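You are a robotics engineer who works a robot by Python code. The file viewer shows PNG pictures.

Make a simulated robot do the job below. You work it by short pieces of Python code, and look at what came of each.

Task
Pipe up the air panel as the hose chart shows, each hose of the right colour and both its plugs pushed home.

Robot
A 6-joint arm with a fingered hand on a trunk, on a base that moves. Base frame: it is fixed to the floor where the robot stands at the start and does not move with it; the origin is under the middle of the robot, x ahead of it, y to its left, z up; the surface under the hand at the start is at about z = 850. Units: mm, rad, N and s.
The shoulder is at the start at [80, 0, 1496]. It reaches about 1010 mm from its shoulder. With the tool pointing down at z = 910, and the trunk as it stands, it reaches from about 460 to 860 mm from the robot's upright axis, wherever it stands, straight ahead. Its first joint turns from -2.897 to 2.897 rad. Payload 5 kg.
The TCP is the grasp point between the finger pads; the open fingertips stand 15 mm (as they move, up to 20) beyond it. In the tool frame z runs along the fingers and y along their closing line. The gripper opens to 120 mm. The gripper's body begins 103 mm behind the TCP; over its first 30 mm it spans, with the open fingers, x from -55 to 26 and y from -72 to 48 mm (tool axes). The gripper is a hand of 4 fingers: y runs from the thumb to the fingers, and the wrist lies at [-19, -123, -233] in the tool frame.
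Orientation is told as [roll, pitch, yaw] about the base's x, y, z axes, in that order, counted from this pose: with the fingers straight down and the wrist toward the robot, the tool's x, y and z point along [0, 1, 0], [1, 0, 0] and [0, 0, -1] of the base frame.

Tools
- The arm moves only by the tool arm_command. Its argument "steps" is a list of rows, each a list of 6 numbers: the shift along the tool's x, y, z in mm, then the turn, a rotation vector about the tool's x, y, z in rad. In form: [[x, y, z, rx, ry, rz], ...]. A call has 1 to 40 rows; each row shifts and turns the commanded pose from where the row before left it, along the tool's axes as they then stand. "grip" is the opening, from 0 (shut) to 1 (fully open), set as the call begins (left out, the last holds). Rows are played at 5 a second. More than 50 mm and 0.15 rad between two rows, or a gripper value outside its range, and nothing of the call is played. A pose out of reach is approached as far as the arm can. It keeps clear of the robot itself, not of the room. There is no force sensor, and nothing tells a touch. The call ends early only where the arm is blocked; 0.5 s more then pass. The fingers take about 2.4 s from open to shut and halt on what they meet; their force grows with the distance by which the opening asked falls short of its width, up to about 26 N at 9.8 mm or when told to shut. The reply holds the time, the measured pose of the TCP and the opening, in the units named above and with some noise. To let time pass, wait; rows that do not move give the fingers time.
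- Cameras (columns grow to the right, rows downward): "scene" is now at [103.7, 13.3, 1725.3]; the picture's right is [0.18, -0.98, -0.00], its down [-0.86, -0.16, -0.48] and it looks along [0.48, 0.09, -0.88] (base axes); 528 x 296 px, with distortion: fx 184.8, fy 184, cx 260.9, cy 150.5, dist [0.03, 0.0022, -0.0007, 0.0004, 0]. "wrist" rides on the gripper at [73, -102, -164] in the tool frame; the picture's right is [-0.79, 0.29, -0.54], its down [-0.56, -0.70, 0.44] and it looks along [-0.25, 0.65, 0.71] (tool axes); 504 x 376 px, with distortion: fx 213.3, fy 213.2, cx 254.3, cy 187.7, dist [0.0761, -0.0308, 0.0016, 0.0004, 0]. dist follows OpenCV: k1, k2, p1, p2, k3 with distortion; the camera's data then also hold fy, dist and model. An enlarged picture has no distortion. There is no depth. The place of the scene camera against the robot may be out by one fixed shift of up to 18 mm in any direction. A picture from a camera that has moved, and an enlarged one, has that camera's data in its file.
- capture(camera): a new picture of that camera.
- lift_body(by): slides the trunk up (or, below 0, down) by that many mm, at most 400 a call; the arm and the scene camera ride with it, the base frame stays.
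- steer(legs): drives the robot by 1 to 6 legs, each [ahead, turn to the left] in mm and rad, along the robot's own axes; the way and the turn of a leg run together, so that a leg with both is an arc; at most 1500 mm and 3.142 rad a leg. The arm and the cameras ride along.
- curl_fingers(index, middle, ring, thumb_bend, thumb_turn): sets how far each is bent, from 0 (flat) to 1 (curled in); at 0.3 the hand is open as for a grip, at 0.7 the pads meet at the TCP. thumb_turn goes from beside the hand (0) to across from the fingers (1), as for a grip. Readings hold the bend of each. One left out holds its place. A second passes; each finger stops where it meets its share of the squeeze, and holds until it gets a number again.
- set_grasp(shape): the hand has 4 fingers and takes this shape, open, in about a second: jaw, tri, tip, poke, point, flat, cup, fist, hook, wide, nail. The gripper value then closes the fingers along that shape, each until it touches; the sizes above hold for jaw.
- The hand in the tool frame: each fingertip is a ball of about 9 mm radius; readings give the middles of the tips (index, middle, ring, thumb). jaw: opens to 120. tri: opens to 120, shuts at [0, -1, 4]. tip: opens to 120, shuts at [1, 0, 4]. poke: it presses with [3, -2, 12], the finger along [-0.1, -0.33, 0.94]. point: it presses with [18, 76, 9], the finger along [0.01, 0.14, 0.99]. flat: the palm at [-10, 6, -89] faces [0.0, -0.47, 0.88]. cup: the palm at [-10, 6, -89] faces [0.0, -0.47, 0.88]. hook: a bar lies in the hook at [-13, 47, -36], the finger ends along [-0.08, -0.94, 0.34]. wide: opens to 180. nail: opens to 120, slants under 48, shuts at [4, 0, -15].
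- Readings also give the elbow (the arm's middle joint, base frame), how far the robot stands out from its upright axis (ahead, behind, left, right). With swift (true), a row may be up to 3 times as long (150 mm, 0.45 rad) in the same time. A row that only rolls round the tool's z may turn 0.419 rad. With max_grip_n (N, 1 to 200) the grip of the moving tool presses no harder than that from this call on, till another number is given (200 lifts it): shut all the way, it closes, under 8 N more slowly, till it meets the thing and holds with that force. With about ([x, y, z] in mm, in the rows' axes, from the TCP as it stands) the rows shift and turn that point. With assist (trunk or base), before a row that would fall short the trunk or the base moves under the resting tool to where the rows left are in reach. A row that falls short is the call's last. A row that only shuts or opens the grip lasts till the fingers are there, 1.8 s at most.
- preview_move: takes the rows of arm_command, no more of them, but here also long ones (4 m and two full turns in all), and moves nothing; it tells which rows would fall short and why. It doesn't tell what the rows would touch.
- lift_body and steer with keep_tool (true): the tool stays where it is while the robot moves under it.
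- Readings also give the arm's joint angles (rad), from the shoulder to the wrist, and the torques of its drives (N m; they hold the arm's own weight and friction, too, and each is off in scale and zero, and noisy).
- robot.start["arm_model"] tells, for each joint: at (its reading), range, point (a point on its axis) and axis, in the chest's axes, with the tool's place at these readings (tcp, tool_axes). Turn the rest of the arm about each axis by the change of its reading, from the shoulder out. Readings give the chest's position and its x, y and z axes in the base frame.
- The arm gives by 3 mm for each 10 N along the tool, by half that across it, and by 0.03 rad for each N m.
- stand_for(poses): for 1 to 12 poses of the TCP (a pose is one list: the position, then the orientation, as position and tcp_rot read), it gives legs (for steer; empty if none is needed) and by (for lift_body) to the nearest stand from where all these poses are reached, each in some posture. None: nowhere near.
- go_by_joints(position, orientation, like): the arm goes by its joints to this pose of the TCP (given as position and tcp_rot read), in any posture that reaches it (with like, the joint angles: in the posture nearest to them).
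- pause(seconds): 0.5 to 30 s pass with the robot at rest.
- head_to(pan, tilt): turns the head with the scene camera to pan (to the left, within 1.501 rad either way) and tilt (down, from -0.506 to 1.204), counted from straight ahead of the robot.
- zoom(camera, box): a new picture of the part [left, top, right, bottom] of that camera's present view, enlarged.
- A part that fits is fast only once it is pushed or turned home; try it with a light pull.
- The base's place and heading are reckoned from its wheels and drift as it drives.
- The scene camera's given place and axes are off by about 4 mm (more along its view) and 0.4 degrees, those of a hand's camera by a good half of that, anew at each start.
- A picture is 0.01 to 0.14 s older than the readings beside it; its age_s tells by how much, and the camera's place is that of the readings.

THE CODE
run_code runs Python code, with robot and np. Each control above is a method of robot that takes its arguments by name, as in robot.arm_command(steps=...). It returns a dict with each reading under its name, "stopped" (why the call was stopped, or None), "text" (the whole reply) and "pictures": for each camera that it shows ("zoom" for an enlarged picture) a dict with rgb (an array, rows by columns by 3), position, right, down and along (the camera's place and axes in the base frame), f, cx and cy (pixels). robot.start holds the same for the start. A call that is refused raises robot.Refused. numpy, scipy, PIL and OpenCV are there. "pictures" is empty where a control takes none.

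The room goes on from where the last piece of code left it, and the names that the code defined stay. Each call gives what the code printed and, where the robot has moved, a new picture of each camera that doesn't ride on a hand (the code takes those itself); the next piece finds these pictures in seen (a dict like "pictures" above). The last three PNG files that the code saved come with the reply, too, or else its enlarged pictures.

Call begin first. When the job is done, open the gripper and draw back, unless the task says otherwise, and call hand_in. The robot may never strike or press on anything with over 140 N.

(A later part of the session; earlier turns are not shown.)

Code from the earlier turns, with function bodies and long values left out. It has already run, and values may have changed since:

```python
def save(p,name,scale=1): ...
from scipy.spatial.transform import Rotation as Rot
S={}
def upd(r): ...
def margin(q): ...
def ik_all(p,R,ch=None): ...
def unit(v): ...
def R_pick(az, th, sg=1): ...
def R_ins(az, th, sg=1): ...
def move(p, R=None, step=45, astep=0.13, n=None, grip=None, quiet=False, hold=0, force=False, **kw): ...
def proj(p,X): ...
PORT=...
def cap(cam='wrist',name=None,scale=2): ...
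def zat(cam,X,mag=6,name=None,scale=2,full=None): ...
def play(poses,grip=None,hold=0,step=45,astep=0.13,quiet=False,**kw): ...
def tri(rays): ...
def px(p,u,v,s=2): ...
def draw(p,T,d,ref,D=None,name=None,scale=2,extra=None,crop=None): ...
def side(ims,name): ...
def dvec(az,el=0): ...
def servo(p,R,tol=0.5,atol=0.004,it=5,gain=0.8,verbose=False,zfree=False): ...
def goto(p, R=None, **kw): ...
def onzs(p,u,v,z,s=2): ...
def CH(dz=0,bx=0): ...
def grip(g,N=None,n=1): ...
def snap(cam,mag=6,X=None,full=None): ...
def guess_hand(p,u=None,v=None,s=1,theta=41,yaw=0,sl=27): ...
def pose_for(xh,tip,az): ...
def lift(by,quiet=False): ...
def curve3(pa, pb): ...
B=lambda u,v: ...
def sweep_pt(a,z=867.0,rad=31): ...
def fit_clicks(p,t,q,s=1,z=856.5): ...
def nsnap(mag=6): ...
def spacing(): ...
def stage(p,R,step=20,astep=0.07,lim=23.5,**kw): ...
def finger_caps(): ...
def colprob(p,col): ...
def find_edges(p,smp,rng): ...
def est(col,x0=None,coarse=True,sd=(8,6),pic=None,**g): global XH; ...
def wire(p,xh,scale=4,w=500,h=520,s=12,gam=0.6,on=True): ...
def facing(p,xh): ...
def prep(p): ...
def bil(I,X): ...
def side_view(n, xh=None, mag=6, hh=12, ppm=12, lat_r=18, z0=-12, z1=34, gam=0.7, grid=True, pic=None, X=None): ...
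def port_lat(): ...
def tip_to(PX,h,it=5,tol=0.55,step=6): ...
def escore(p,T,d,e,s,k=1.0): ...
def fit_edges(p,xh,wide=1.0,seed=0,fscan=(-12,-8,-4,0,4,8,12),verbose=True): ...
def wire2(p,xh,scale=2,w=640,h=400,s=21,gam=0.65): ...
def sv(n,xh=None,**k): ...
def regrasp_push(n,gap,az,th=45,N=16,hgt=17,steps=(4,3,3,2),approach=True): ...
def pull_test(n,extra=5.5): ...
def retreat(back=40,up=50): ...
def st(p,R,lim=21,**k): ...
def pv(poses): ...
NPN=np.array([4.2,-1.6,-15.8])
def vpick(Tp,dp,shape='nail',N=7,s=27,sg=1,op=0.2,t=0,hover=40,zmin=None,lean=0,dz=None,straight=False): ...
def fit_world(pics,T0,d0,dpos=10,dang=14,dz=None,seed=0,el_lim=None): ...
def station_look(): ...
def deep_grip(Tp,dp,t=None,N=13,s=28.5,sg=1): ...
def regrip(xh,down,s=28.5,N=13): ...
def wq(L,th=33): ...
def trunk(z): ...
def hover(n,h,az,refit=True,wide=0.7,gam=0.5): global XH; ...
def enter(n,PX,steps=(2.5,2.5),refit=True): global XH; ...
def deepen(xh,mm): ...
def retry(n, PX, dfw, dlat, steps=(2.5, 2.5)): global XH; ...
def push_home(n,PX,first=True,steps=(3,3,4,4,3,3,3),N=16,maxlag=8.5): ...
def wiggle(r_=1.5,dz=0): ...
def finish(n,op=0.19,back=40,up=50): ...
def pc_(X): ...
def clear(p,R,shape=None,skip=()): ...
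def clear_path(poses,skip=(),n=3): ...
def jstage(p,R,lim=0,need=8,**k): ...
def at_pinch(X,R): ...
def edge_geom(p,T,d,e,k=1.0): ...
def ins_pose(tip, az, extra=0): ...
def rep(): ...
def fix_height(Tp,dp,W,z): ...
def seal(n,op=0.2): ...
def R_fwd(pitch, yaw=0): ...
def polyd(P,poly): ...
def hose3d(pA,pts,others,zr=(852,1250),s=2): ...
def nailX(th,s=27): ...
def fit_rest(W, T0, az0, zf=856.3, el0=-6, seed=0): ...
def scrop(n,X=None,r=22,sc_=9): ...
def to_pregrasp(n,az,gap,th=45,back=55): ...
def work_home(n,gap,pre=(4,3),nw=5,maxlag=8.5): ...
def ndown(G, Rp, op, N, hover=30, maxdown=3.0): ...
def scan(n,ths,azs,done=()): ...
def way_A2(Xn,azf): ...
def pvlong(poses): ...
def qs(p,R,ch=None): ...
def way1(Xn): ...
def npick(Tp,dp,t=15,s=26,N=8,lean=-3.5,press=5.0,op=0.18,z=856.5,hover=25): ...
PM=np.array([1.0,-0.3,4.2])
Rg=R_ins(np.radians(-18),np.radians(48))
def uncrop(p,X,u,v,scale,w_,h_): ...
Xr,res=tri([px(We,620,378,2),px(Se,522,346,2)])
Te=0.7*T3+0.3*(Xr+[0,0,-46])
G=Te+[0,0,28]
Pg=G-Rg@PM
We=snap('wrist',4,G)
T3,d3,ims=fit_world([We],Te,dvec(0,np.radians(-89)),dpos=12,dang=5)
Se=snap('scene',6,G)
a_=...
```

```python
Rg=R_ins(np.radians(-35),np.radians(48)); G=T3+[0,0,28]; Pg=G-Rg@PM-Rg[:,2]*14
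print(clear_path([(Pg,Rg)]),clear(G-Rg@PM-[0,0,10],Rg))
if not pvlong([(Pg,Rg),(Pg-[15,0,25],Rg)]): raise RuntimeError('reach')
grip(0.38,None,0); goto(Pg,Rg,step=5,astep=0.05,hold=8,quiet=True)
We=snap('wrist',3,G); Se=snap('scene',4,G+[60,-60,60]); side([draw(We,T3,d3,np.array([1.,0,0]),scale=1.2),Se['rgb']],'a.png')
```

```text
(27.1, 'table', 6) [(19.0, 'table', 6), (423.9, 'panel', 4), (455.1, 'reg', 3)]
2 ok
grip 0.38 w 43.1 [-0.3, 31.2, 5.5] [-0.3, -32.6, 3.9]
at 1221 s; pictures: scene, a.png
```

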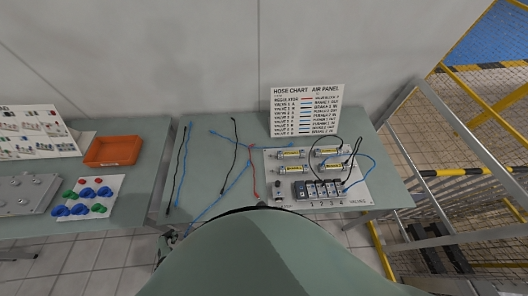

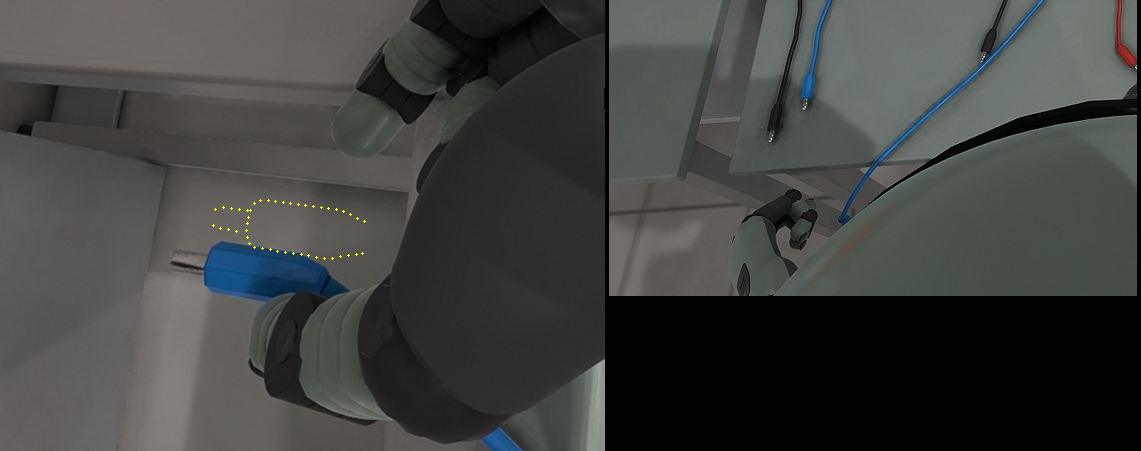

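```python
def fit_hang(W,tip,rear,s):
    (o,a),(o,b)=px(W,*tip,s),px(W,*rear,s); best_=min(np.arange(120,330,1.0),key=lambda t:abs((o+b*t)[2]-(o+a*(np.linalg.norm(b[:2])*t/np.linalg.norm(a[:2])))[2]-46))
    Xr=o+b*best_; return fit_world([W],Xr+[0,0,-46],dvec(0,np.radians(-89)),dpos=12,dang=5)
T4,d4,im1=fit_hang(We,(173,258),(332,283),1.2); print('in tool',S['R'].T@(T4+[0,0,28]-S['p']))
move(S['pc']-S['Rc'][:,1]*14-S['Rc'][:,2]*6,step=5,hold=8,quiet=True)
Wf=snap('wrist',4,T4+[0,0,23]); T5,d5,im2=fit_world([Wf],T4,d4,dpos=12,dang=5); print('in tool',S['R'].T@(T5+[0,0,28]-S['p']),T5-T4)
side(im1+im2,'a.png')
```

```text
T [309.779 349.935 740.238] az -3.2 el -88.2 score 90.0 shift []
in tool [  4.603 -13.737  24.994]
T [311.57  349.322 739.844] az 173.8 el -88.3 score 111.0 shift []
in tool [ 2.042  0.454 31.907] [ 1.791 -0.614 -0.394]
at 1223 s; pictures: scene, a.png
```

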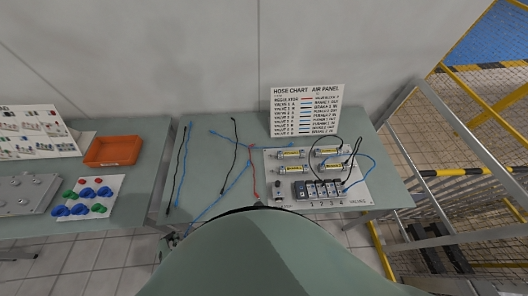

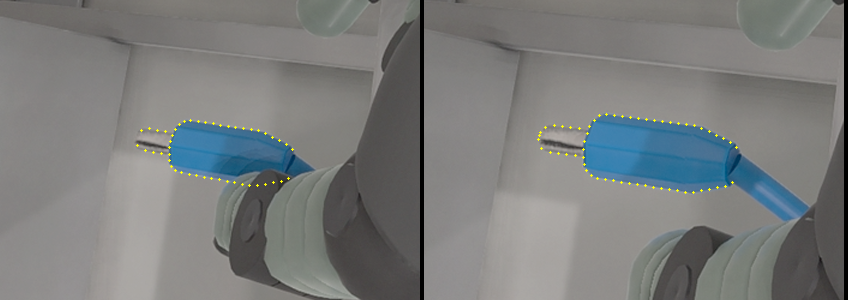

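```python
Te=(T4+T5)/2; Te=Te+unit(Wf['position']-Te)*1.5; G=Te+[0,0,28]; Pg=G-Rg@PM
print(clear(Pg,Rg)); grip(0.27,13,0)
goto(Pg,Rg,step=7,hold=1,quiet=True); servo(Pg,Rg,tol=0.8,atol=.02,it=3)
Wg=snap('wrist',5,G); T6,d6,im1=fit_world([Wg],Te,d5,dpos=9,dang=5); print('in tool',S['R'].T@(T6+[0,0,28]-S['p']))
grip(0,13,2); print('spacing %.1f'%spacing())
H=nsnap(); XH=fit_edges(H,guess_hand(H,theta=48,sl=28)); side(im1+[wire2(H,XH,1.8,560,400,gam=0.8)],'a.png'); rep()
```

```text
[(26.0, 'table', 6), (412.4, 'panel', 4), (443.9, 'reg', 3)]
grip 0.27 w 32.9 [1.0, 25.4, 5.5] [0.2, -26.1, 2.7]
servo left [1.175 0.586 0.905] [ 0.004 -0.001 -0.   ] its 2
T [310.598 349.457 740.524] az 168.5 el -88.8 score 111.7 shift []
in tool [-0.728  1.312  4.933]
grip 0 w 7.3 [1.8, 10.9, 4.6] [0.3, -15.4, 4.2]
spacing 26.3
tip [19.6 -3.6 22. ] th,yaw,roll [ 48.1  -3.  -10.2] facing -23.7 s 25.5 off [ 1.5 -0.1 -1.4] k -0.0 | alt 53.9@-23.7 53.9@-23.6 53.7@-24.2 53.1@-23.4 51.8@-22.6 47.8@-28.2
[306.7 350.5 771.7] lag [1.38  2.498 1.084] [1.8, 10.9, 4.6] [0.3, -15.4, 4.2] 10.2 7.93
at 1231 s; pictures: scene, a.png
```

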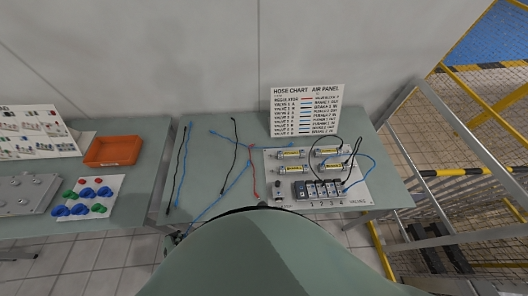

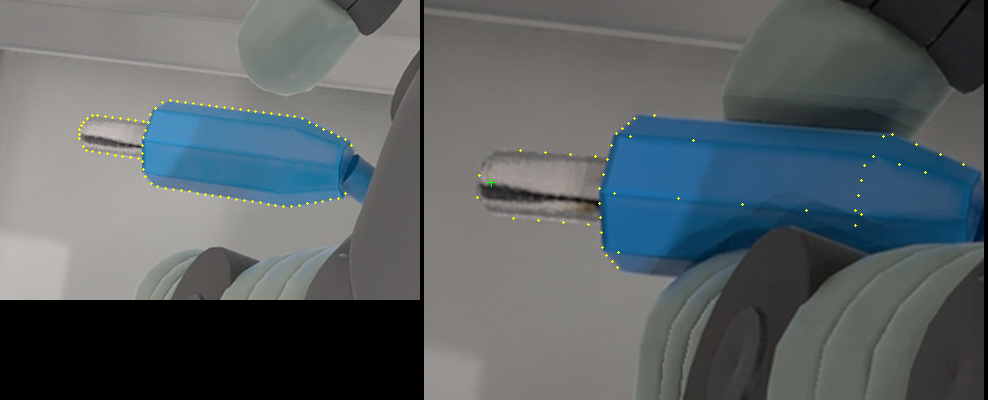

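```python
tgt='p2out'
def wp(P_,a_,e_=0): return ins_pose(np.array(P_,float),np.radians(a_),e_)
Wy=[wp([305,350,900],-35),wp([400,390,1100],-35),wp([470,400,1240],-35,12),wp([480,240,1255],-45,14),wp([520,60,1240],-65,14),wp([570,-140,1150],-85,8),wp([620,-300,1040],-95)]
for W_ in Wy: print(W_[0].round(),qs(*W_))
pvlong(Wy)
for az_ in (-80,-90,-100,-110):
    p_,R_=pose_for(XH,PORT[tgt]+[0,0,-14],np.radians(az_)); print(az_,clear(p_,R_,skip=(tgt,)),qs(p_,R_,CH(0)))
```

```text
[306. 352. 930.] [-1.46 -0.13  0.    1.7  -0.94 -1.27  0.42]
[ 401.  392. 1130.] [-1.23  0.1   0.    2.05 -0.75 -1.49 -0.17]
[ 476.  398. 1269.] [-0.97  0.44  0.    2.15 -0.43 -1.8  -0.43]
[ 486.  237. 1284.] [-0.7   0.33  0.    2.46 -0.35 -1.99 -0.53]
[ 525.   55. 1269.] [-0.27  0.25  0.    2.53 -0.29 -1.97 -0.55]
[ 572. -144. 1179.] [ 0.12  0.13  0.    2.25 -0.31 -1.53 -0.53]
[ 622. -300. 1070.] [ 0.34  0.19  0.    1.74 -0.43 -1.05 -0.45]
14 ok
-80 [(9.3, 'p2', 3), (38.6, 'port b2out', 5), (52.1, 'p1', 2)] [ 0.62  0.34  0.    1.28  0.13 -0.65 -1.1 ]
-90 [(9.3, 'p2', 3), (46.8, 'port b2out', 5), (56.7, 'panel', 0)] [ 0.56  0.35  0.    1.26 -0.19 -0.65 -0.7 ]
-100 [(9.3, 'p2', 3), (56.1, 'port b2out', 5), (56.7, 'panel', 0)] [ 0.5   0.39  0.    1.21 -0.48 -0.71 -0.34]
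-110 [(9.2, 'p2', 0), (53.3, 'p1', 5), (56.7, 'panel', 0)] [ 0.45  0.44  0.    1.11 -0.7  -0.81 -0.04]
at 1231 s; pictures: scene
```

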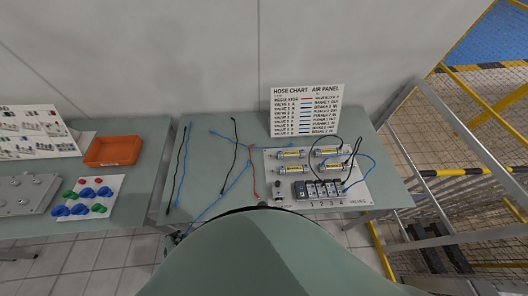

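```python
print(clear_path(Wy[:3]))
play(Wy[:1],step=20,quiet=True); print(spacing()); play(Wy[1:3],step=25,quiet=True); print(S['p'],spacing())
sc=zat('scene',np.array([560,230,980.]),2.2); save(sc,'b.png',2)
```

```text
(28.8, 'table', 6)
27.104427682576144
[ 478.9  391.5 1272.9] 22.29304824379116
at 1237 s; pictures: scene, b.png
```

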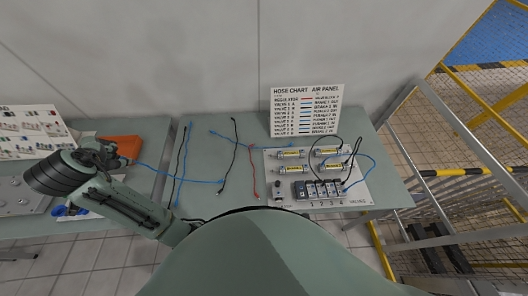

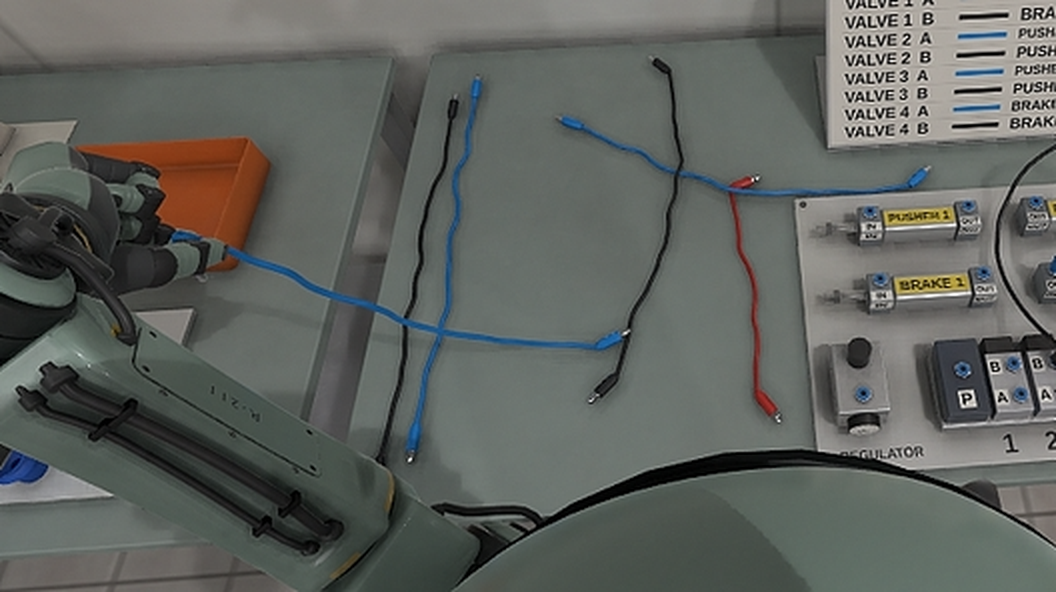

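```python
H=nsnap(3.5); save(H,'a.png',2); rep()
```

```text
[ 478.9  391.5 1272.9] lag [ 2.73  -6.792  3.947] [2.7, 9.3, 4.7] [-0.2, -12.8, 4.3] 18.87 7.13
at 1238 s; pictures: a.png
```

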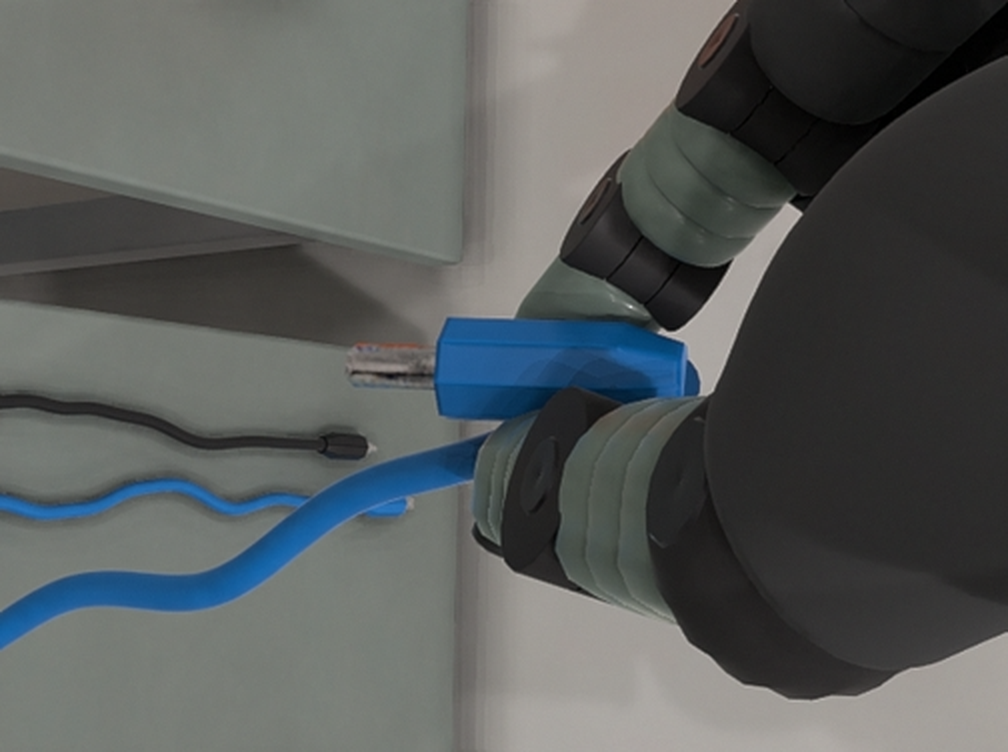

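```python
def wp(P_,a_,e_=0):
    p_,R_=pose_for(XH,np.array(P_,float),np.radians(a_)); Q=Rot.from_rotvec(-dvec(np.radians(a_+90))*np.radians(e_)).as_matrix(); R2=Q@R_
    return np.array(P_,float)-R2@XH[:3],R2
Wy=[wp([450,340,1070],-45,-15),wp([500,140,1050],-65,-15),wp([545,-90,1040],-85,-12)]
for W_ in Wy: print(W_[0].round(),qs(*W_),'tool z',W_[1][:,2].round(2))
if not pvlong(Wy): raise RuntimeError('reach')
play(Wy[:1],step=45,quiet=True); print(S['p'],spacing())
H=nsnap(3.5); sc=zat('scene',np.array([560,180,950.]),2.4); save(sc,'b.png',2); save(H,'a.png',1.5)
```

```text
[ 457.  336. 1099.] [-0.95  0.08  0.    2.08 -0.49 -1.47 -0.1 ] tool z [ 0.35 -0.29 -0.89]
[ 505.  134. 1079.] [-0.54 -0.1   0.    2.21 -0.45 -1.41 -0.13] tool z [ 0.23 -0.39 -0.89]
[ 548.  -96. 1069.] [ 0.03 -0.07  0.    2.14 -0.35 -1.28 -0.31] tool z [ 0.08 -0.49 -0.87]
6 ok
[ 457.8  335.6 1103.6] 21.12178969689832
at 1240 s; pictures: scene, b.png, a.png
```

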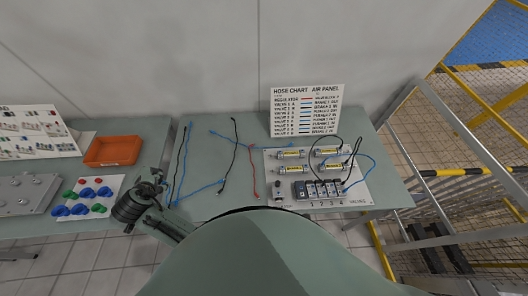

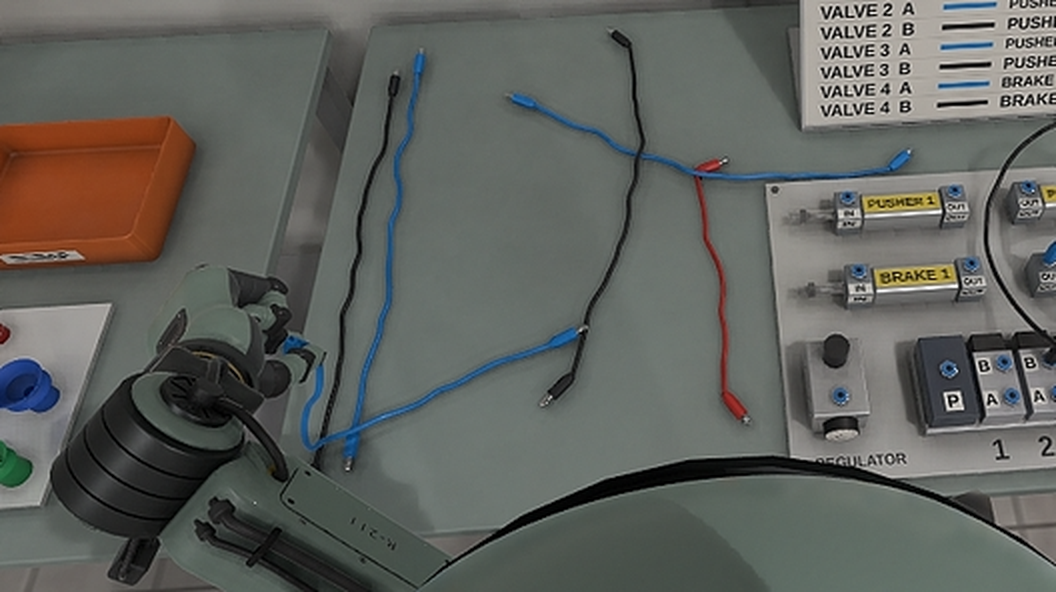

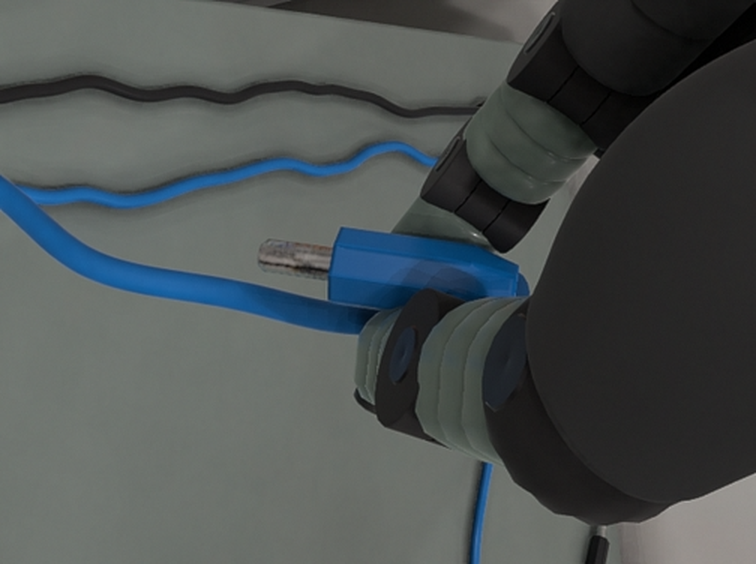

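```python
Rd=R_pick(np.radians(105),np.radians(-12))
Wy=[(np.array([590,330,1030.]),R_pick(np.radians(120),np.radians(-15))),(np.array([740,280,960.]),Rd)]
if not pvlong(Wy): raise RuntimeError('reach')
play(Wy,step=45,quiet=True); print(S['p'],spacing()); lift(-60)
Wy=[(np.array([815,262,892.]),R_pick(np.radians(105),np.radians(-12))@Rot.from_rotvec([np.radians(-12),0,0]).as_matrix())]; print(Wy[0][1][:,2],qs(*Wy[0]),clear(*Wy[0]))
if pvlong(Wy): play(Wy,step=30,quiet=True)
print(S['p'],spacing()); sc=zat('scene',np.array([650,180,880.]),2.4); save(sc,'b.png',2); w=cap('wrist'); save(w,'a.png',1.5)
```

```text
4 ok
[743.8 280.4 961.5] 20.197277044195832
lift -60 moved [ -1.1  -1.  -58.7] t 1243.1 chest [-0.4, 0.5, 1497.2] [2.3, 8.2, 4.3] [0.0, -13.3, 2.4] None
[ 0.253 -0.143 -0.957] [-0.4   0.71  0.    0.62 -0.49 -0.53  0.37] [(27.1, 'table', 3), (357.5, 'panel', 9), (364.9, 'p1rod', 15)]
1 ok
[821.2 260.9 894.7] 19.71547615453403
at 1244 s; pictures: scene, b.png, a.png
```

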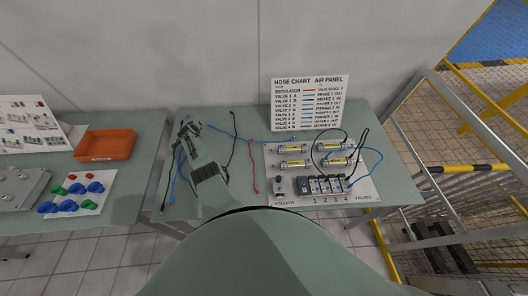

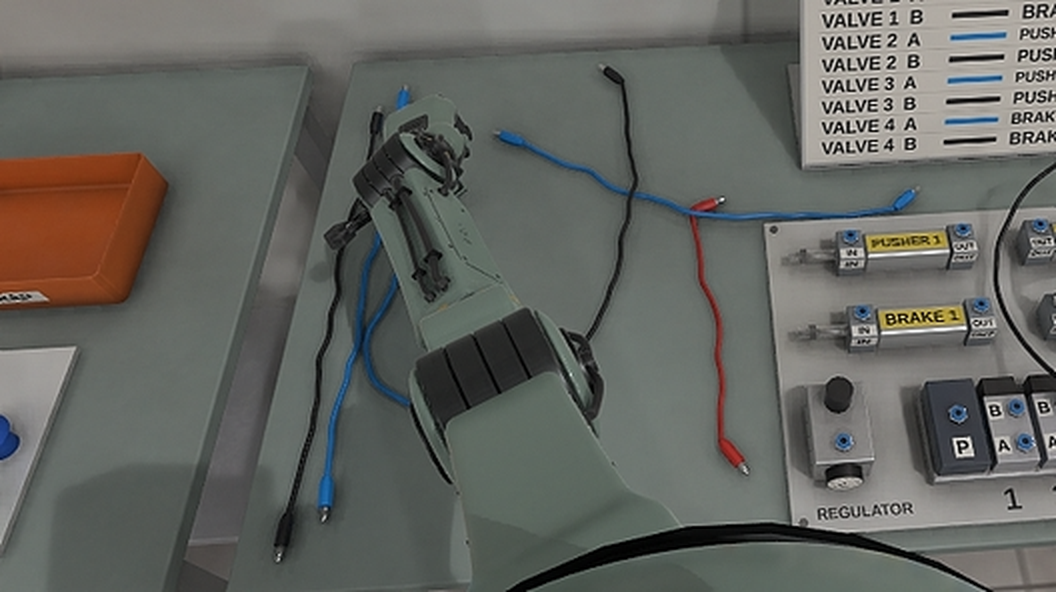

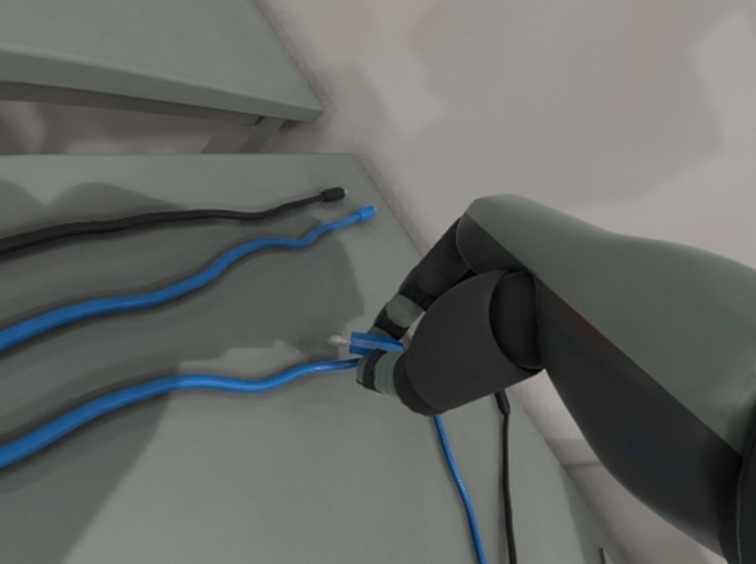

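```python
move(S['pc']+[0,0,-14],step=7,quiet=True); grip(0.35,None,0); move(S['pc']+[-15,0,70],step=15,quiet=True)
move(np.array([700,150,1020.]),R_pick(np.radians(110),np.radians(-10)),step=35,quiet=True); move(np.array([600,-120,1050.]),R_pick(np.radians(100),np.radians(-20)),step=40,quiet=True); trunk(1556)
sc=zat('scene',np.array([650,180,850.]),2.6); save(sc,'b.png',2)
```

```text
grip 0.35 w 42.4 [0.8, 30.1, 5.0] [-0.5, -32.5, 3.2]
trunk [0.5, -0.6, 1555.7] tool off [3.4 0.8 4.3] None
at 1253 s; pictures: scene, b.png
```

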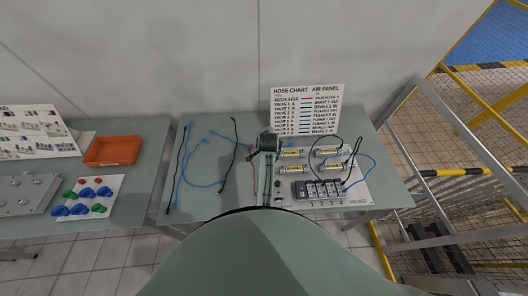

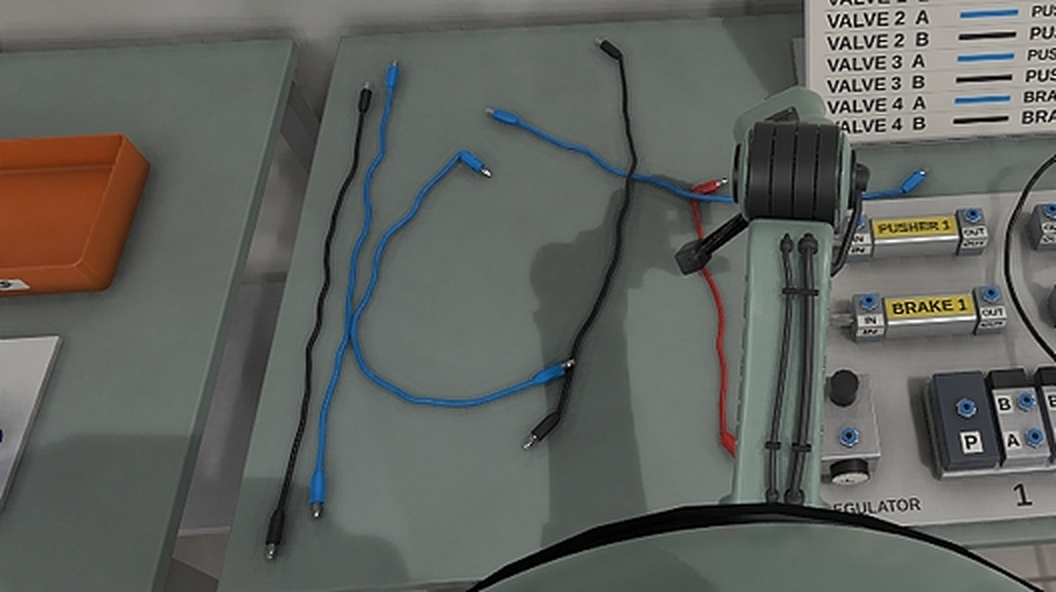

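```python
T0=onzs(sc,575,362,858,2); Q0=onzs(sc,533,380,856.5,2); d0=unit((T0-Q0)*[1,1,0]); azp=np.arctan2(d0[1],d0[0]); print(T0,Q0,np.degrees(azp))
Rp=R_pick(azp,np.radians(15))
for h_ in (2,50): print([(q.round(2),round(margin(q),2)) for q in ik_all(T0-d0*27+[0,0,h_]-Rp@NPN,Rp)])
Xn=nailX(14)
for a_ in (10,0,-20,-35,-50):
    p_,R_=pose_for(Xn,PORT['A2']+[0,0,-8],np.radians(a_)); print(a_,clear(p_,R_,shape='nail',skip=('A2',))[0],[[(q.round(2)) for q in ik_all(p_,R_,CH(dz_)) if q[5]<0] for dz_ in (60,-60)])
```

```text
[559.582 123.753 858.   ] [545.811 168.426 856.5  ] -72.8674343523156
[]
[]
10 (9.3, 'port A1', 1) [[], [array([ 1.33,  0.42,  0.  ,  1.05,  1.28, -2.13,  3.05])]]
0 (8.0, 'port A1', 1) [[array([ 1.36,  0.48,  0.  ,  0.57,  1.16, -1.85,  2.67])], [array([ 1.36,  0.31,  0.  ,  1.23,  1.34, -2.  , -3.12])]]
-20 (8.5, 'port A1', 2) [[array([ 1.39,  0.18,  0.  ,  1.05,  1.34, -1.62,  2.92])], [array([ 1.39,  0.09,  0.  ,  1.52,  1.38, -1.71, -2.98])]]
-35 (8.6, 'port A1', 2) [[array([ 1.37,  0.01,  0.  ,  1.26,  1.43, -1.37,  3.01])], [array([ 1.37, -0.07,  0.  ,  1.7 ,  1.36, -1.43, -2.9 ])]]
-50 (9.9, 'port B2', 1) [[array([ 1.28, -0.13,  0.  ,  1.4 ,  1.52, -1.04,  3.05])], [array([ 1.28, -0.2 ,  0.  ,  1.83,  1.32, -1.09, -2.83])]]
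at 1253 s; pictures: none, as the robot has not moved
```

```python
def qall(p,R,ch=None): return [q.round(2) for q in ik_all(p,R,ch) if q[5]<0 and q[3]>0.2]
for dz_ in (-20,-80):
    print('dz',dz_)
    for h_ in (2,50): print('  pick',qall(T0-d0*27+[0,0,h_]-Rp@NPN,Rp,CH(dz_)))
    for P_,a_,t_ in (([520,60,930],-120,5),([500,-60,985],-160,-5),([480,-200,1000],170,-20),([440,-300,1000],155,-45)):
        R_=R_pick(np.radians(a_),np.radians(t_)); print('  ',P_,qall(np.array(P_)-R_@NPN,R_,CH(dz_)))
    for h_ in (50,-8): print('  A2',qall(*pose_for(Xn,PORT['A2']+[0,0,h_],np.radians(-35)),CH(dz_)))
```

```text
dz -20
  pick [array([-0.43,  0.78,  0.  ,  0.44, -0.13, -1.9 , -2.92])]
  pick [array([-0.43,  0.68,  0.  ,  0.78, -0.15, -2.14, -2.96])]
   [520, 60, 930] [array([-0.06,  0.49,  0.  ,  1.22,  0.37, -2.27, -2.37])]
   [500, -60, 985] [array([ 0.35,  0.33,  0.  ,  1.65,  0.7 , -2.25, -1.93])]
   [480, -200, 1000] [array([ 0.76,  0.23,  0.  ,  1.82,  0.81, -2.03, -1.89])]
   [440, -300, 1000] [array([ 1.09,  0.08,  0.  ,  1.9 ,  0.98, -1.71, -2.21])]
  A2 [array([ 1.37, -0.07,  0.  ,  1.75,  1.36, -1.44, -2.85])]
  A2 [array([ 1.37, -0.05,  0.  ,  1.57,  1.38, -1.41, -3.02])]
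dz -80
  pick [array([-0.43,  0.67,  0.  ,  0.84, -0.15, -2.19, -2.96])]
  pick [array([-0.43,  0.66,  0.  ,  1.01, -0.17, -2.34, -3.  ])]
   [520, 60, 930] [array([-0.06,  0.51,  0.  ,  1.37,  0.43, -2.42, -2.28])]
   [500, -60, 985] [array([ 0.35,  0.39,  0.  ,  1.75,  0.8 , -2.36, -1.78])]
   [480, -200, 1000] [array([ 0.76,  0.3 ,  0.  ,  1.92,  0.88, -2.14, -1.75])]
   [440, -300, 1000] [array([ 1.09,  0.13,  0.  ,  2.02,  1.01, -1.81, -2.06])]
  A2 [array([ 1.37, -0.05,  0.  ,  1.91,  1.34, -1.48, -2.68])]
  A2 [array([ 1.37, -0.07,  0.  ,  1.76,  1.36, -1.44, -2.84])]
at 1253 s; pictures: none, as the robot has not moved
```

```python
upd(robot.set_grasp(shape='nail')); grip(0.18,8,0)
Ra=R_pick(azp+np.pi,0); G=T0-d0*29
for P_,a_ in ((G,107),([500,100,870],55),([455,62,860],5)):
    R_=R_pick(np.radians(a_),0); print(P_,qall(np.array(P_)-R_@NPN,R_))
Pv=G+d0*28+[0,0,62]-Ra@NPN
jstage(Pv,Ra); move(S['pc'],hold=1,quiet=True)
W=zat('wrist',G,3.5); save(W,'a.png',2)
```

```text
grip 0.18 w 22.3 [3.4, 19.1, -15.6] [3.3, -20.7, -16.9]
[551.04  151.466 858.   ] [array([-0.25,  0.  ,  0.  ,  1.47,  0.04, -0.82, -0.06])]
[500, 100, 870] [array([-0.46, -0.08,  0.  ,  1.59, -0.59, -1.23,  1.19])]
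[455, 62, 860] [array([-0.49,  0.03,  0.  ,  1.44, -0.6 , -1.73,  1.96])]
jpath n 12 low 891 tcp box [562. -98. 904.] [ 606.  121. 1037.] hand xmax 650 margin 0.64
clearance (57.2, 'table', 1)
at [566.2 123.3 909.9] spacing 40.0
at 1260 s; pictures: scene, a.png
```

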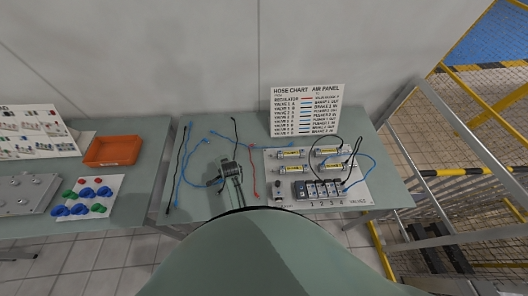

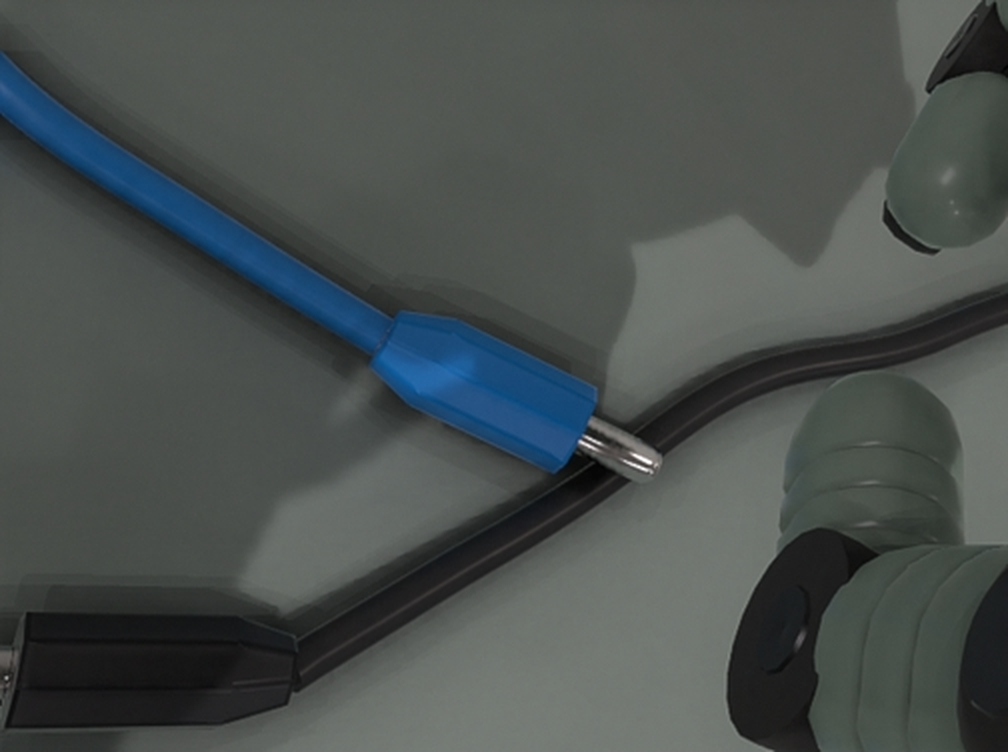

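```python
A_=onzs(W,60,112,854.5,2); B_=onzs(W,170,185,855,2); dh=unit((A_-B_)*[1,1,0]); G=(A_+B_)/2; G[2]=858.5; Xr=onzs(W,385,338,856.5,2); print(G,np.degrees(np.arctan2(dh[1],dh[0])),np.linalg.norm(G-Xr))
Rp=R_pick(np.arctan2(dh[1],dh[0]),0)@Rot.from_rotvec([np.radians(-3),0,0]).as_matrix(); ndown(G,Rp,0.13,8,maxdown=3.5)
move(S['pc']+[0,0,25],step=6,hold=1,quiet=True); print(spacing())
if spacing()>17.5:
    move(S['pc']+[0,0,40],step=10,quiet=True); Rq=R_pick(np.radians(65),0); goto(np.array([480,105,922])-Rq@NPN,Rq,step=12,astep=0.06,hold=4,quiet=True); print(spacing(),S['p'])
w=cap('wrist'); save(w,'a.png',1.5); sc=zat('scene',S['p']+[60,30,-35],3.5); save(sc,'b.png',2)
```

```text
[534.671 213.329 858.5  ] 102.77941513486205 46.599390238079486
grip 0.13 w 16.7 [5.3, 15.6, -15.4] [2.8, -18.1, -17.7]
servo left [ 1.265  1.069 -2.395] [0.006 0.006 0.008] its 2
down [-1.165  1.031  0.295] lag 7.2 (free 8.1) tips z [858.803 859.911]
grip 0 w 0.0 [5.2, 8.3, -13.7] [2.7, -10.9, -16.2]
spacing 19.5
19.522807175198963
19.20859182761714 [479.  100.1 906.8]
at 1277 s; pictures: scene, a.png, b.png
```

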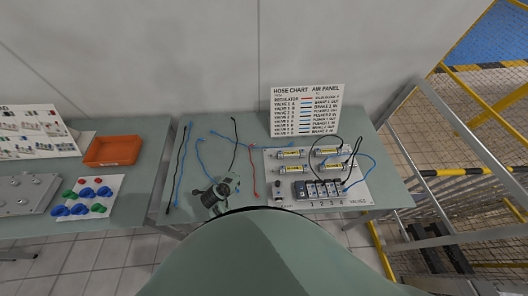

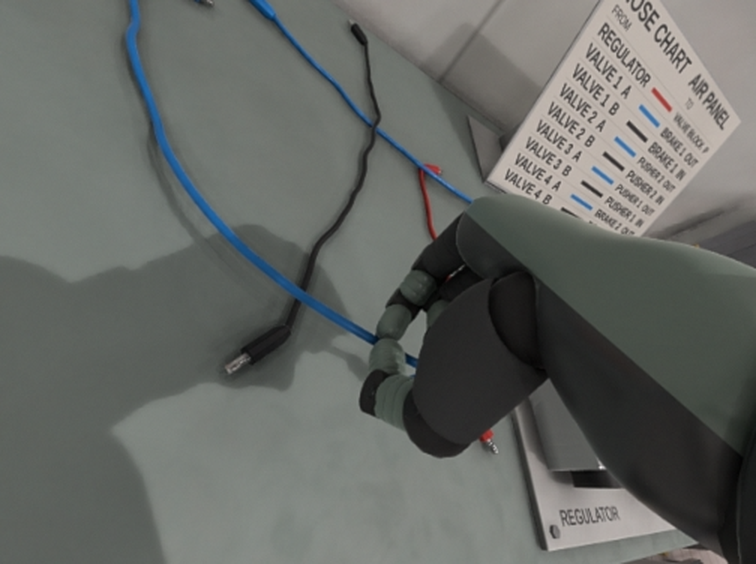

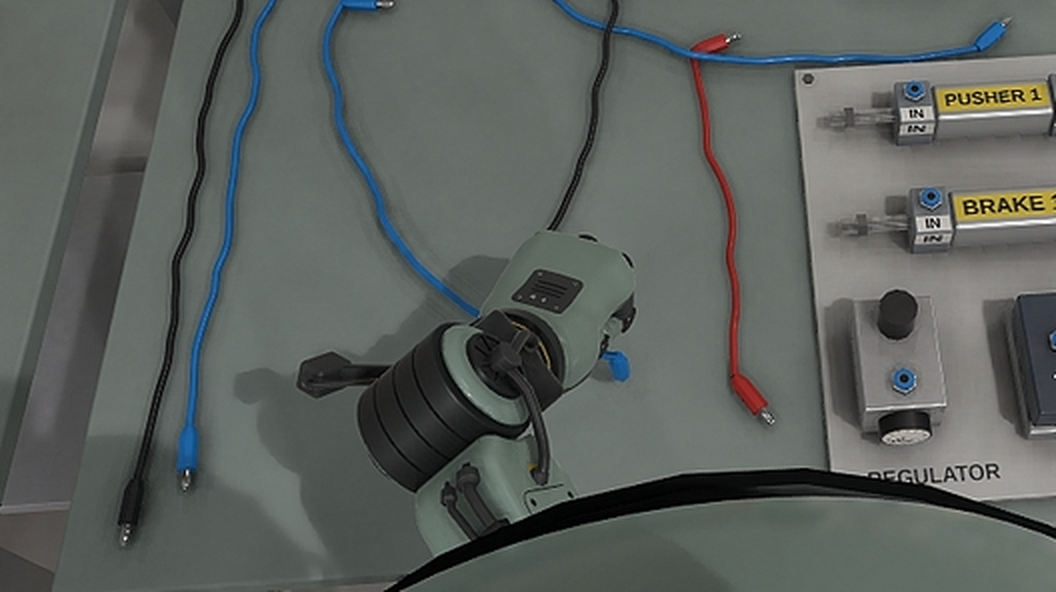

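```python
move(S['pc']+[-22,0,0],step=8,hold=2,quiet=True)
b_=dvec(np.radians(5)); P0=S['pc'].copy(); Rn=S['Rc']; zp=(S['p']+S['R']@NPN)[2]; print(zp); dz=zp-860
Ws=[(P0+[0,0,-(dz-40)],Rn),(P0+b_*14+[0,0,-(dz-34)],Rn),(P0+b_*34+[0,0,-(dz-20)],Rn),(P0+b_*46+[0,0,-(dz-8)],Rn),(P0+b_*50+[0,0,-(dz-3)],Rn)]
play(Ws,step=7,hold=2,quiet=True); rep()
grip(0.18,None,0); move(S['pc']+[0,0,45],step=12,quiet=True)
Rq=R_pick(np.radians(178),np.radians(5)); jstage(np.array([505,55,910.]),Rq); move(S['pc'],hold=1,quiet=True)
W=zat('wrist',np.array([462,58,856.]),3); save(W,'a.png',2)
```

```text
921.687594687044
[506.4 105.4 846.5] lag [3.15  3.726 5.053] [5.2, 8.3, -13.7] [2.0, -10.5, -16.0] 8.33 9.66
grip 0.18 w 22.4 [4.3, 20.8, -14.4] [2.5, -21.0, -16.1]
jpath n 27 low 873 tcp box [463.  55. 887.] [505.  98. 910.] hand xmax 563 margin 0.27
clearance (30.2, 'table', 1)
at [508.   57.7 916.7] spacing 41.3
at 1290 s; pictures: scene, a.png
```

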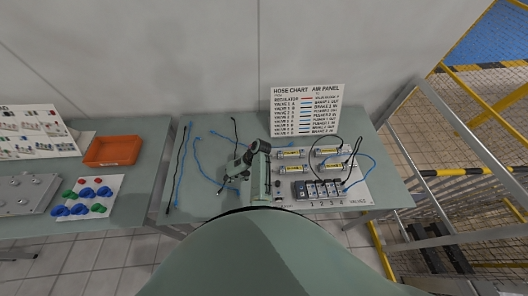

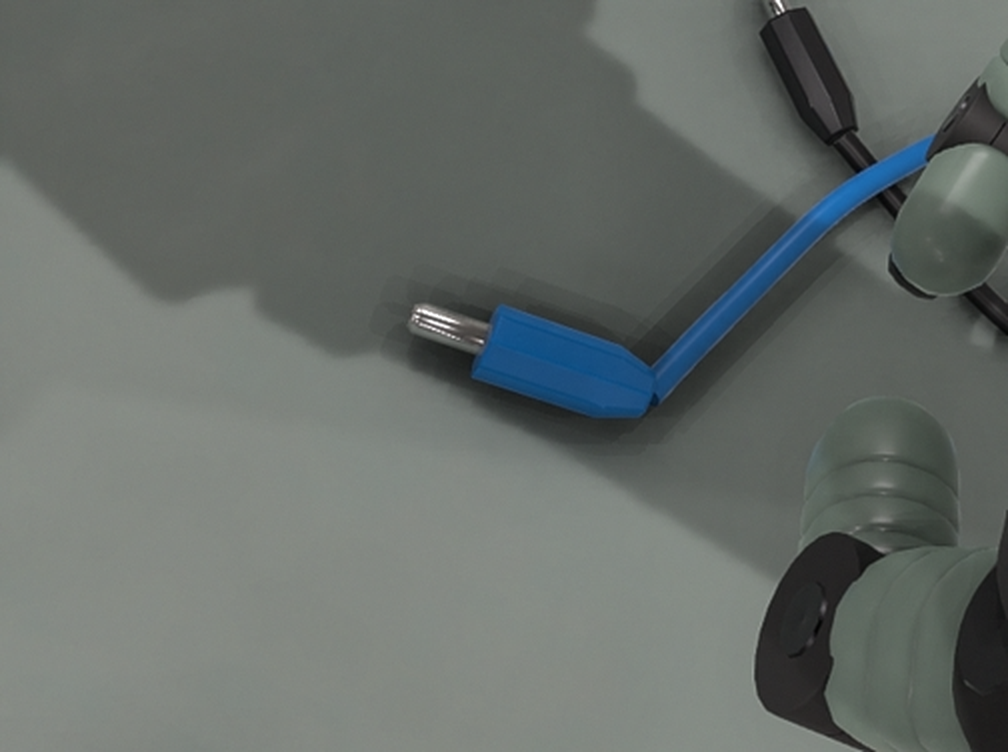

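```python
Tp,dp=fit_clicks(W,(410,316),(652,388),2)
Wy=[at_pinch([475,45,915],R_pick(np.radians(175),np.radians(8))),at_pinch([520,-30,965],R_pick(np.radians(160),np.radians(-18))),at_pinch([530,-180,990],R_pick(np.radians(135),np.radians(-42)))]
print([qall(*W_) for W_ in Wy],clear_path(Wy))
if not pvlong(Wy): raise RuntimeError('reach')
XH,H=npick(Tp,dp,t=14,s=26,N=7); a_=wire2(H,XH,1.8,560,400,gam=0.8)
if spacing()>26:
    play(Wy,step=25,astep=0.1,quiet=True); print(S['p'],spacing())
H=nsnap(); X1=fit_edges(H,XH,wide=0.7); side([a_,wire2(H,X1,1.8,560,400,gam=0.8)],'a.png'); sc=zat('scene',np.array([600,-50,900.]),2.6); save(sc,'b.png',2)
```

```text
len 46.7 tip [443.486  61.656 856.499] az -171.4 moved 0.5
[[array([ 0.18,  0.16,  0.  ,  1.43,  0.64, -1.75, -1.55])], [array([ 0.35, -0.  ,  0.  ,  1.78,  0.65, -1.48, -1.64])], [array([ 0.57, -0.14,  0.  ,  1.88,  0.6 , -1.  , -1.74])]] (38.5, 'knob', 4)
5 ok
grip 0.18 w 22.0 [4.0, 20.3, -14.8] [2.5, -21.0, -16.1]
servo left [-0.013 -0.367 -0.723] [-0.002  0.001 -0.002] its 1
!! time: 1296.7
position: [471.3, 65.4, 844.2]
tcp_rot: [0.24, -0.054, 1.709]
gripper_width: 22.1
shape: nail
bend: [0.72, 0.93, 0.95, 0.48, 1.0]
fingertips: [[4.0, 20.3, -14.8], [-11.7, -4.7, -56.0], [-33.3, -8.5, -64.7], [4.2, -20.0, -16.9]]
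joint angles: [0.119, 0.328, 0.0, 0.986, 0.62, -1.717, -1.787]
joint torques: [-0.25, 11.75, -0.41, 5.01, 0.2, 0.68, -0.42]
elbow: [244.6, -22.3, 1181.5]
joints allow a turn about the tool's z of: [4.189, -0.524]
trunk travel left (down, up): [-835.0, 5.0]
robot x, y, heading: [-1.2, -3.4, 0.0]
stands out: [618.0, 296.0, 338.0, 338.0]
chest position: [-1.5, -0.0, 1554.7]
chest axes: [[1.0, 0.0, 0.001], [0.0, 1.0, 0.0002], [-0.001, -0.0002, 1.0]]
head pan, tilt: [-0.148, 1.0]
down [ 3.713 -3.633 -2.177] lag 1.9 (free 5.6) tips z [858.875 860.342]
grip 0 w 14.3 [4.8, 11.9, -16.2] [4.9, -15.4, -19.7]
spacing 27.5
lifted, spacing 27.6
tip [30.4 -1.5  2.9] th,yaw,roll [ 32.3   1.  -10.2] facing -11.4 s 32.1 off [-0.9 -0.1  1.4] k 1.2 | alt 26.8@-11.2 25.1@1.5 24.9@-3.8 24.5@6.4 24.4@-1.4 24.2@-9.5
[ 538.3 -187.6  972.7] 25.117722826721376
tip [33.4 -2.  -1. ] th,yaw,roll [16.3  0.9  7.9] facing 1.3 s 32.3 off [-1.6 -0.5  5.4] k 0.0 | alt 54.4@1.3 54.4@1.3 54.3@1.2 54.3@1.4 53.9@1.9 53.9@1.8
at 1307 s; pictures: scene, a.png, b.png
```

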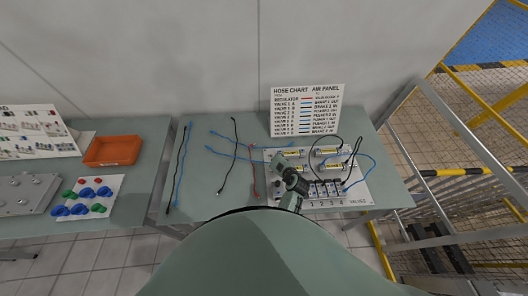

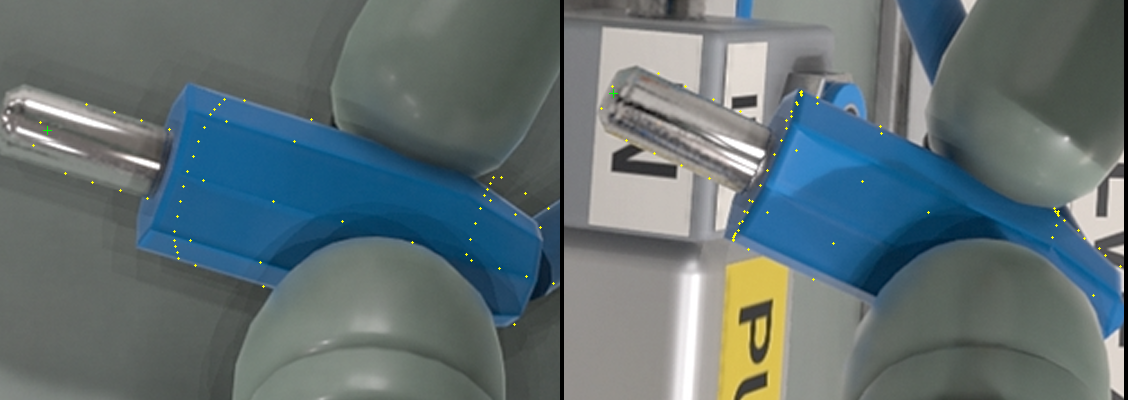

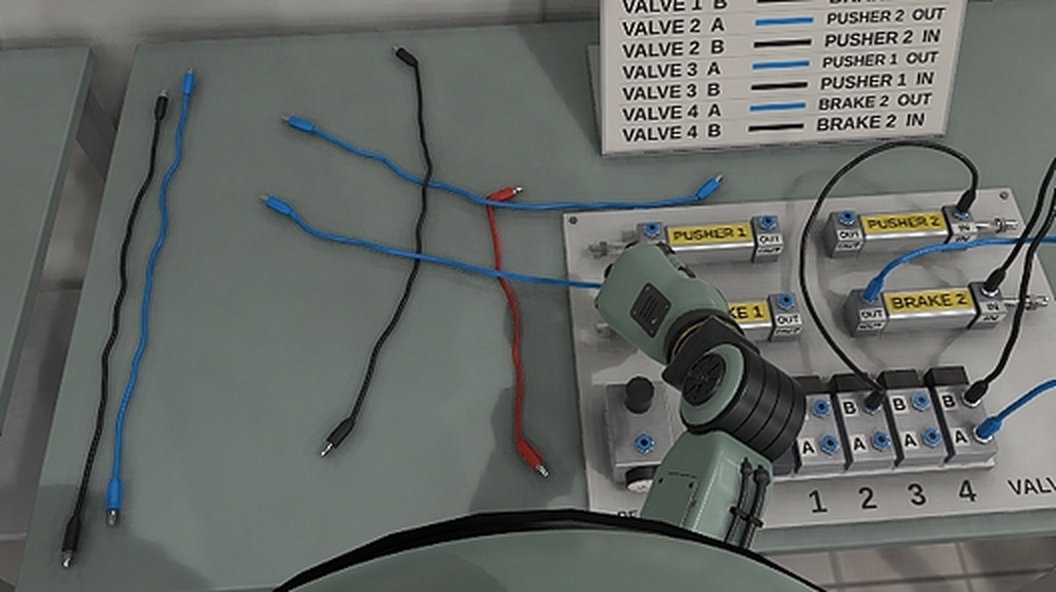

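```python
XH=X1; tgt='A2'; AZ=np.radians(-38)
trunk(1425)
Wy=[wp([470,-300,975],-45,-15),wp(PORT[tgt]+[-8,-22,45],-38,-6),wp(PORT[tgt]+[0,0,28],-38,0)]
print([qall(*W_) for W_ in Wy],clear_path(Wy),clear(*wp(PORT[tgt]+[0,0,-8],-38),skip=(tgt,)))
if not pvlong(Wy+[wp(PORT[tgt]+[0,0,-10],-38)]): raise RuntimeError('reach')
play(Wy,step=22,astep=0.1,quiet=True); print(S['p'],spacing())
H=nsnap(); X1=fit_edges(H,XH,wide=0.9); side([wire2(H,X1,1.8,560,400,gam=0.8),sv(tgt,X1,z1=50,ppm=7,lat_r=20)],'a.png'); sc=zat('scene',np.array([520,-200,900.]),2.6); save(sc,'b.png',2)
```

```text
trunk [0.7, -0.1, 1429.0] tool off [-0.765  0.97  -8.393] None
[[array([ 0.96, -0.09,  0.  ,  2.14,  0.84, -1.26, -2.05])], [array([ 1.36, -0.01,  0.  ,  1.92,  1.21, -1.51, -2.53])], [array([ 1.35, -0.1 ,  0.  ,  1.9 ,  1.29, -1.42, -2.7 ])]] (30.0, 'port B2', 1) [(13.5, 'port A1', 2), (17.0, 'valves', 1), (17.7, 'port B1', 1)]
6 ok
[ 396.7 -368.2  967.8] 25.117722826721376
tip [37.1 -4.1 -3.1] th,yaw,roll [  9.9  -2.3 -20.4] facing 8.4 s 34.8 off [-1.1 -0.7  6.3] k -1.4 | alt 82.5@8.4 82.4@8.3 79.8@11.6 79.8@11.7 78.5@11.4 71.3@3.4
at 1313 s; pictures: scene, a.png, b.png
```

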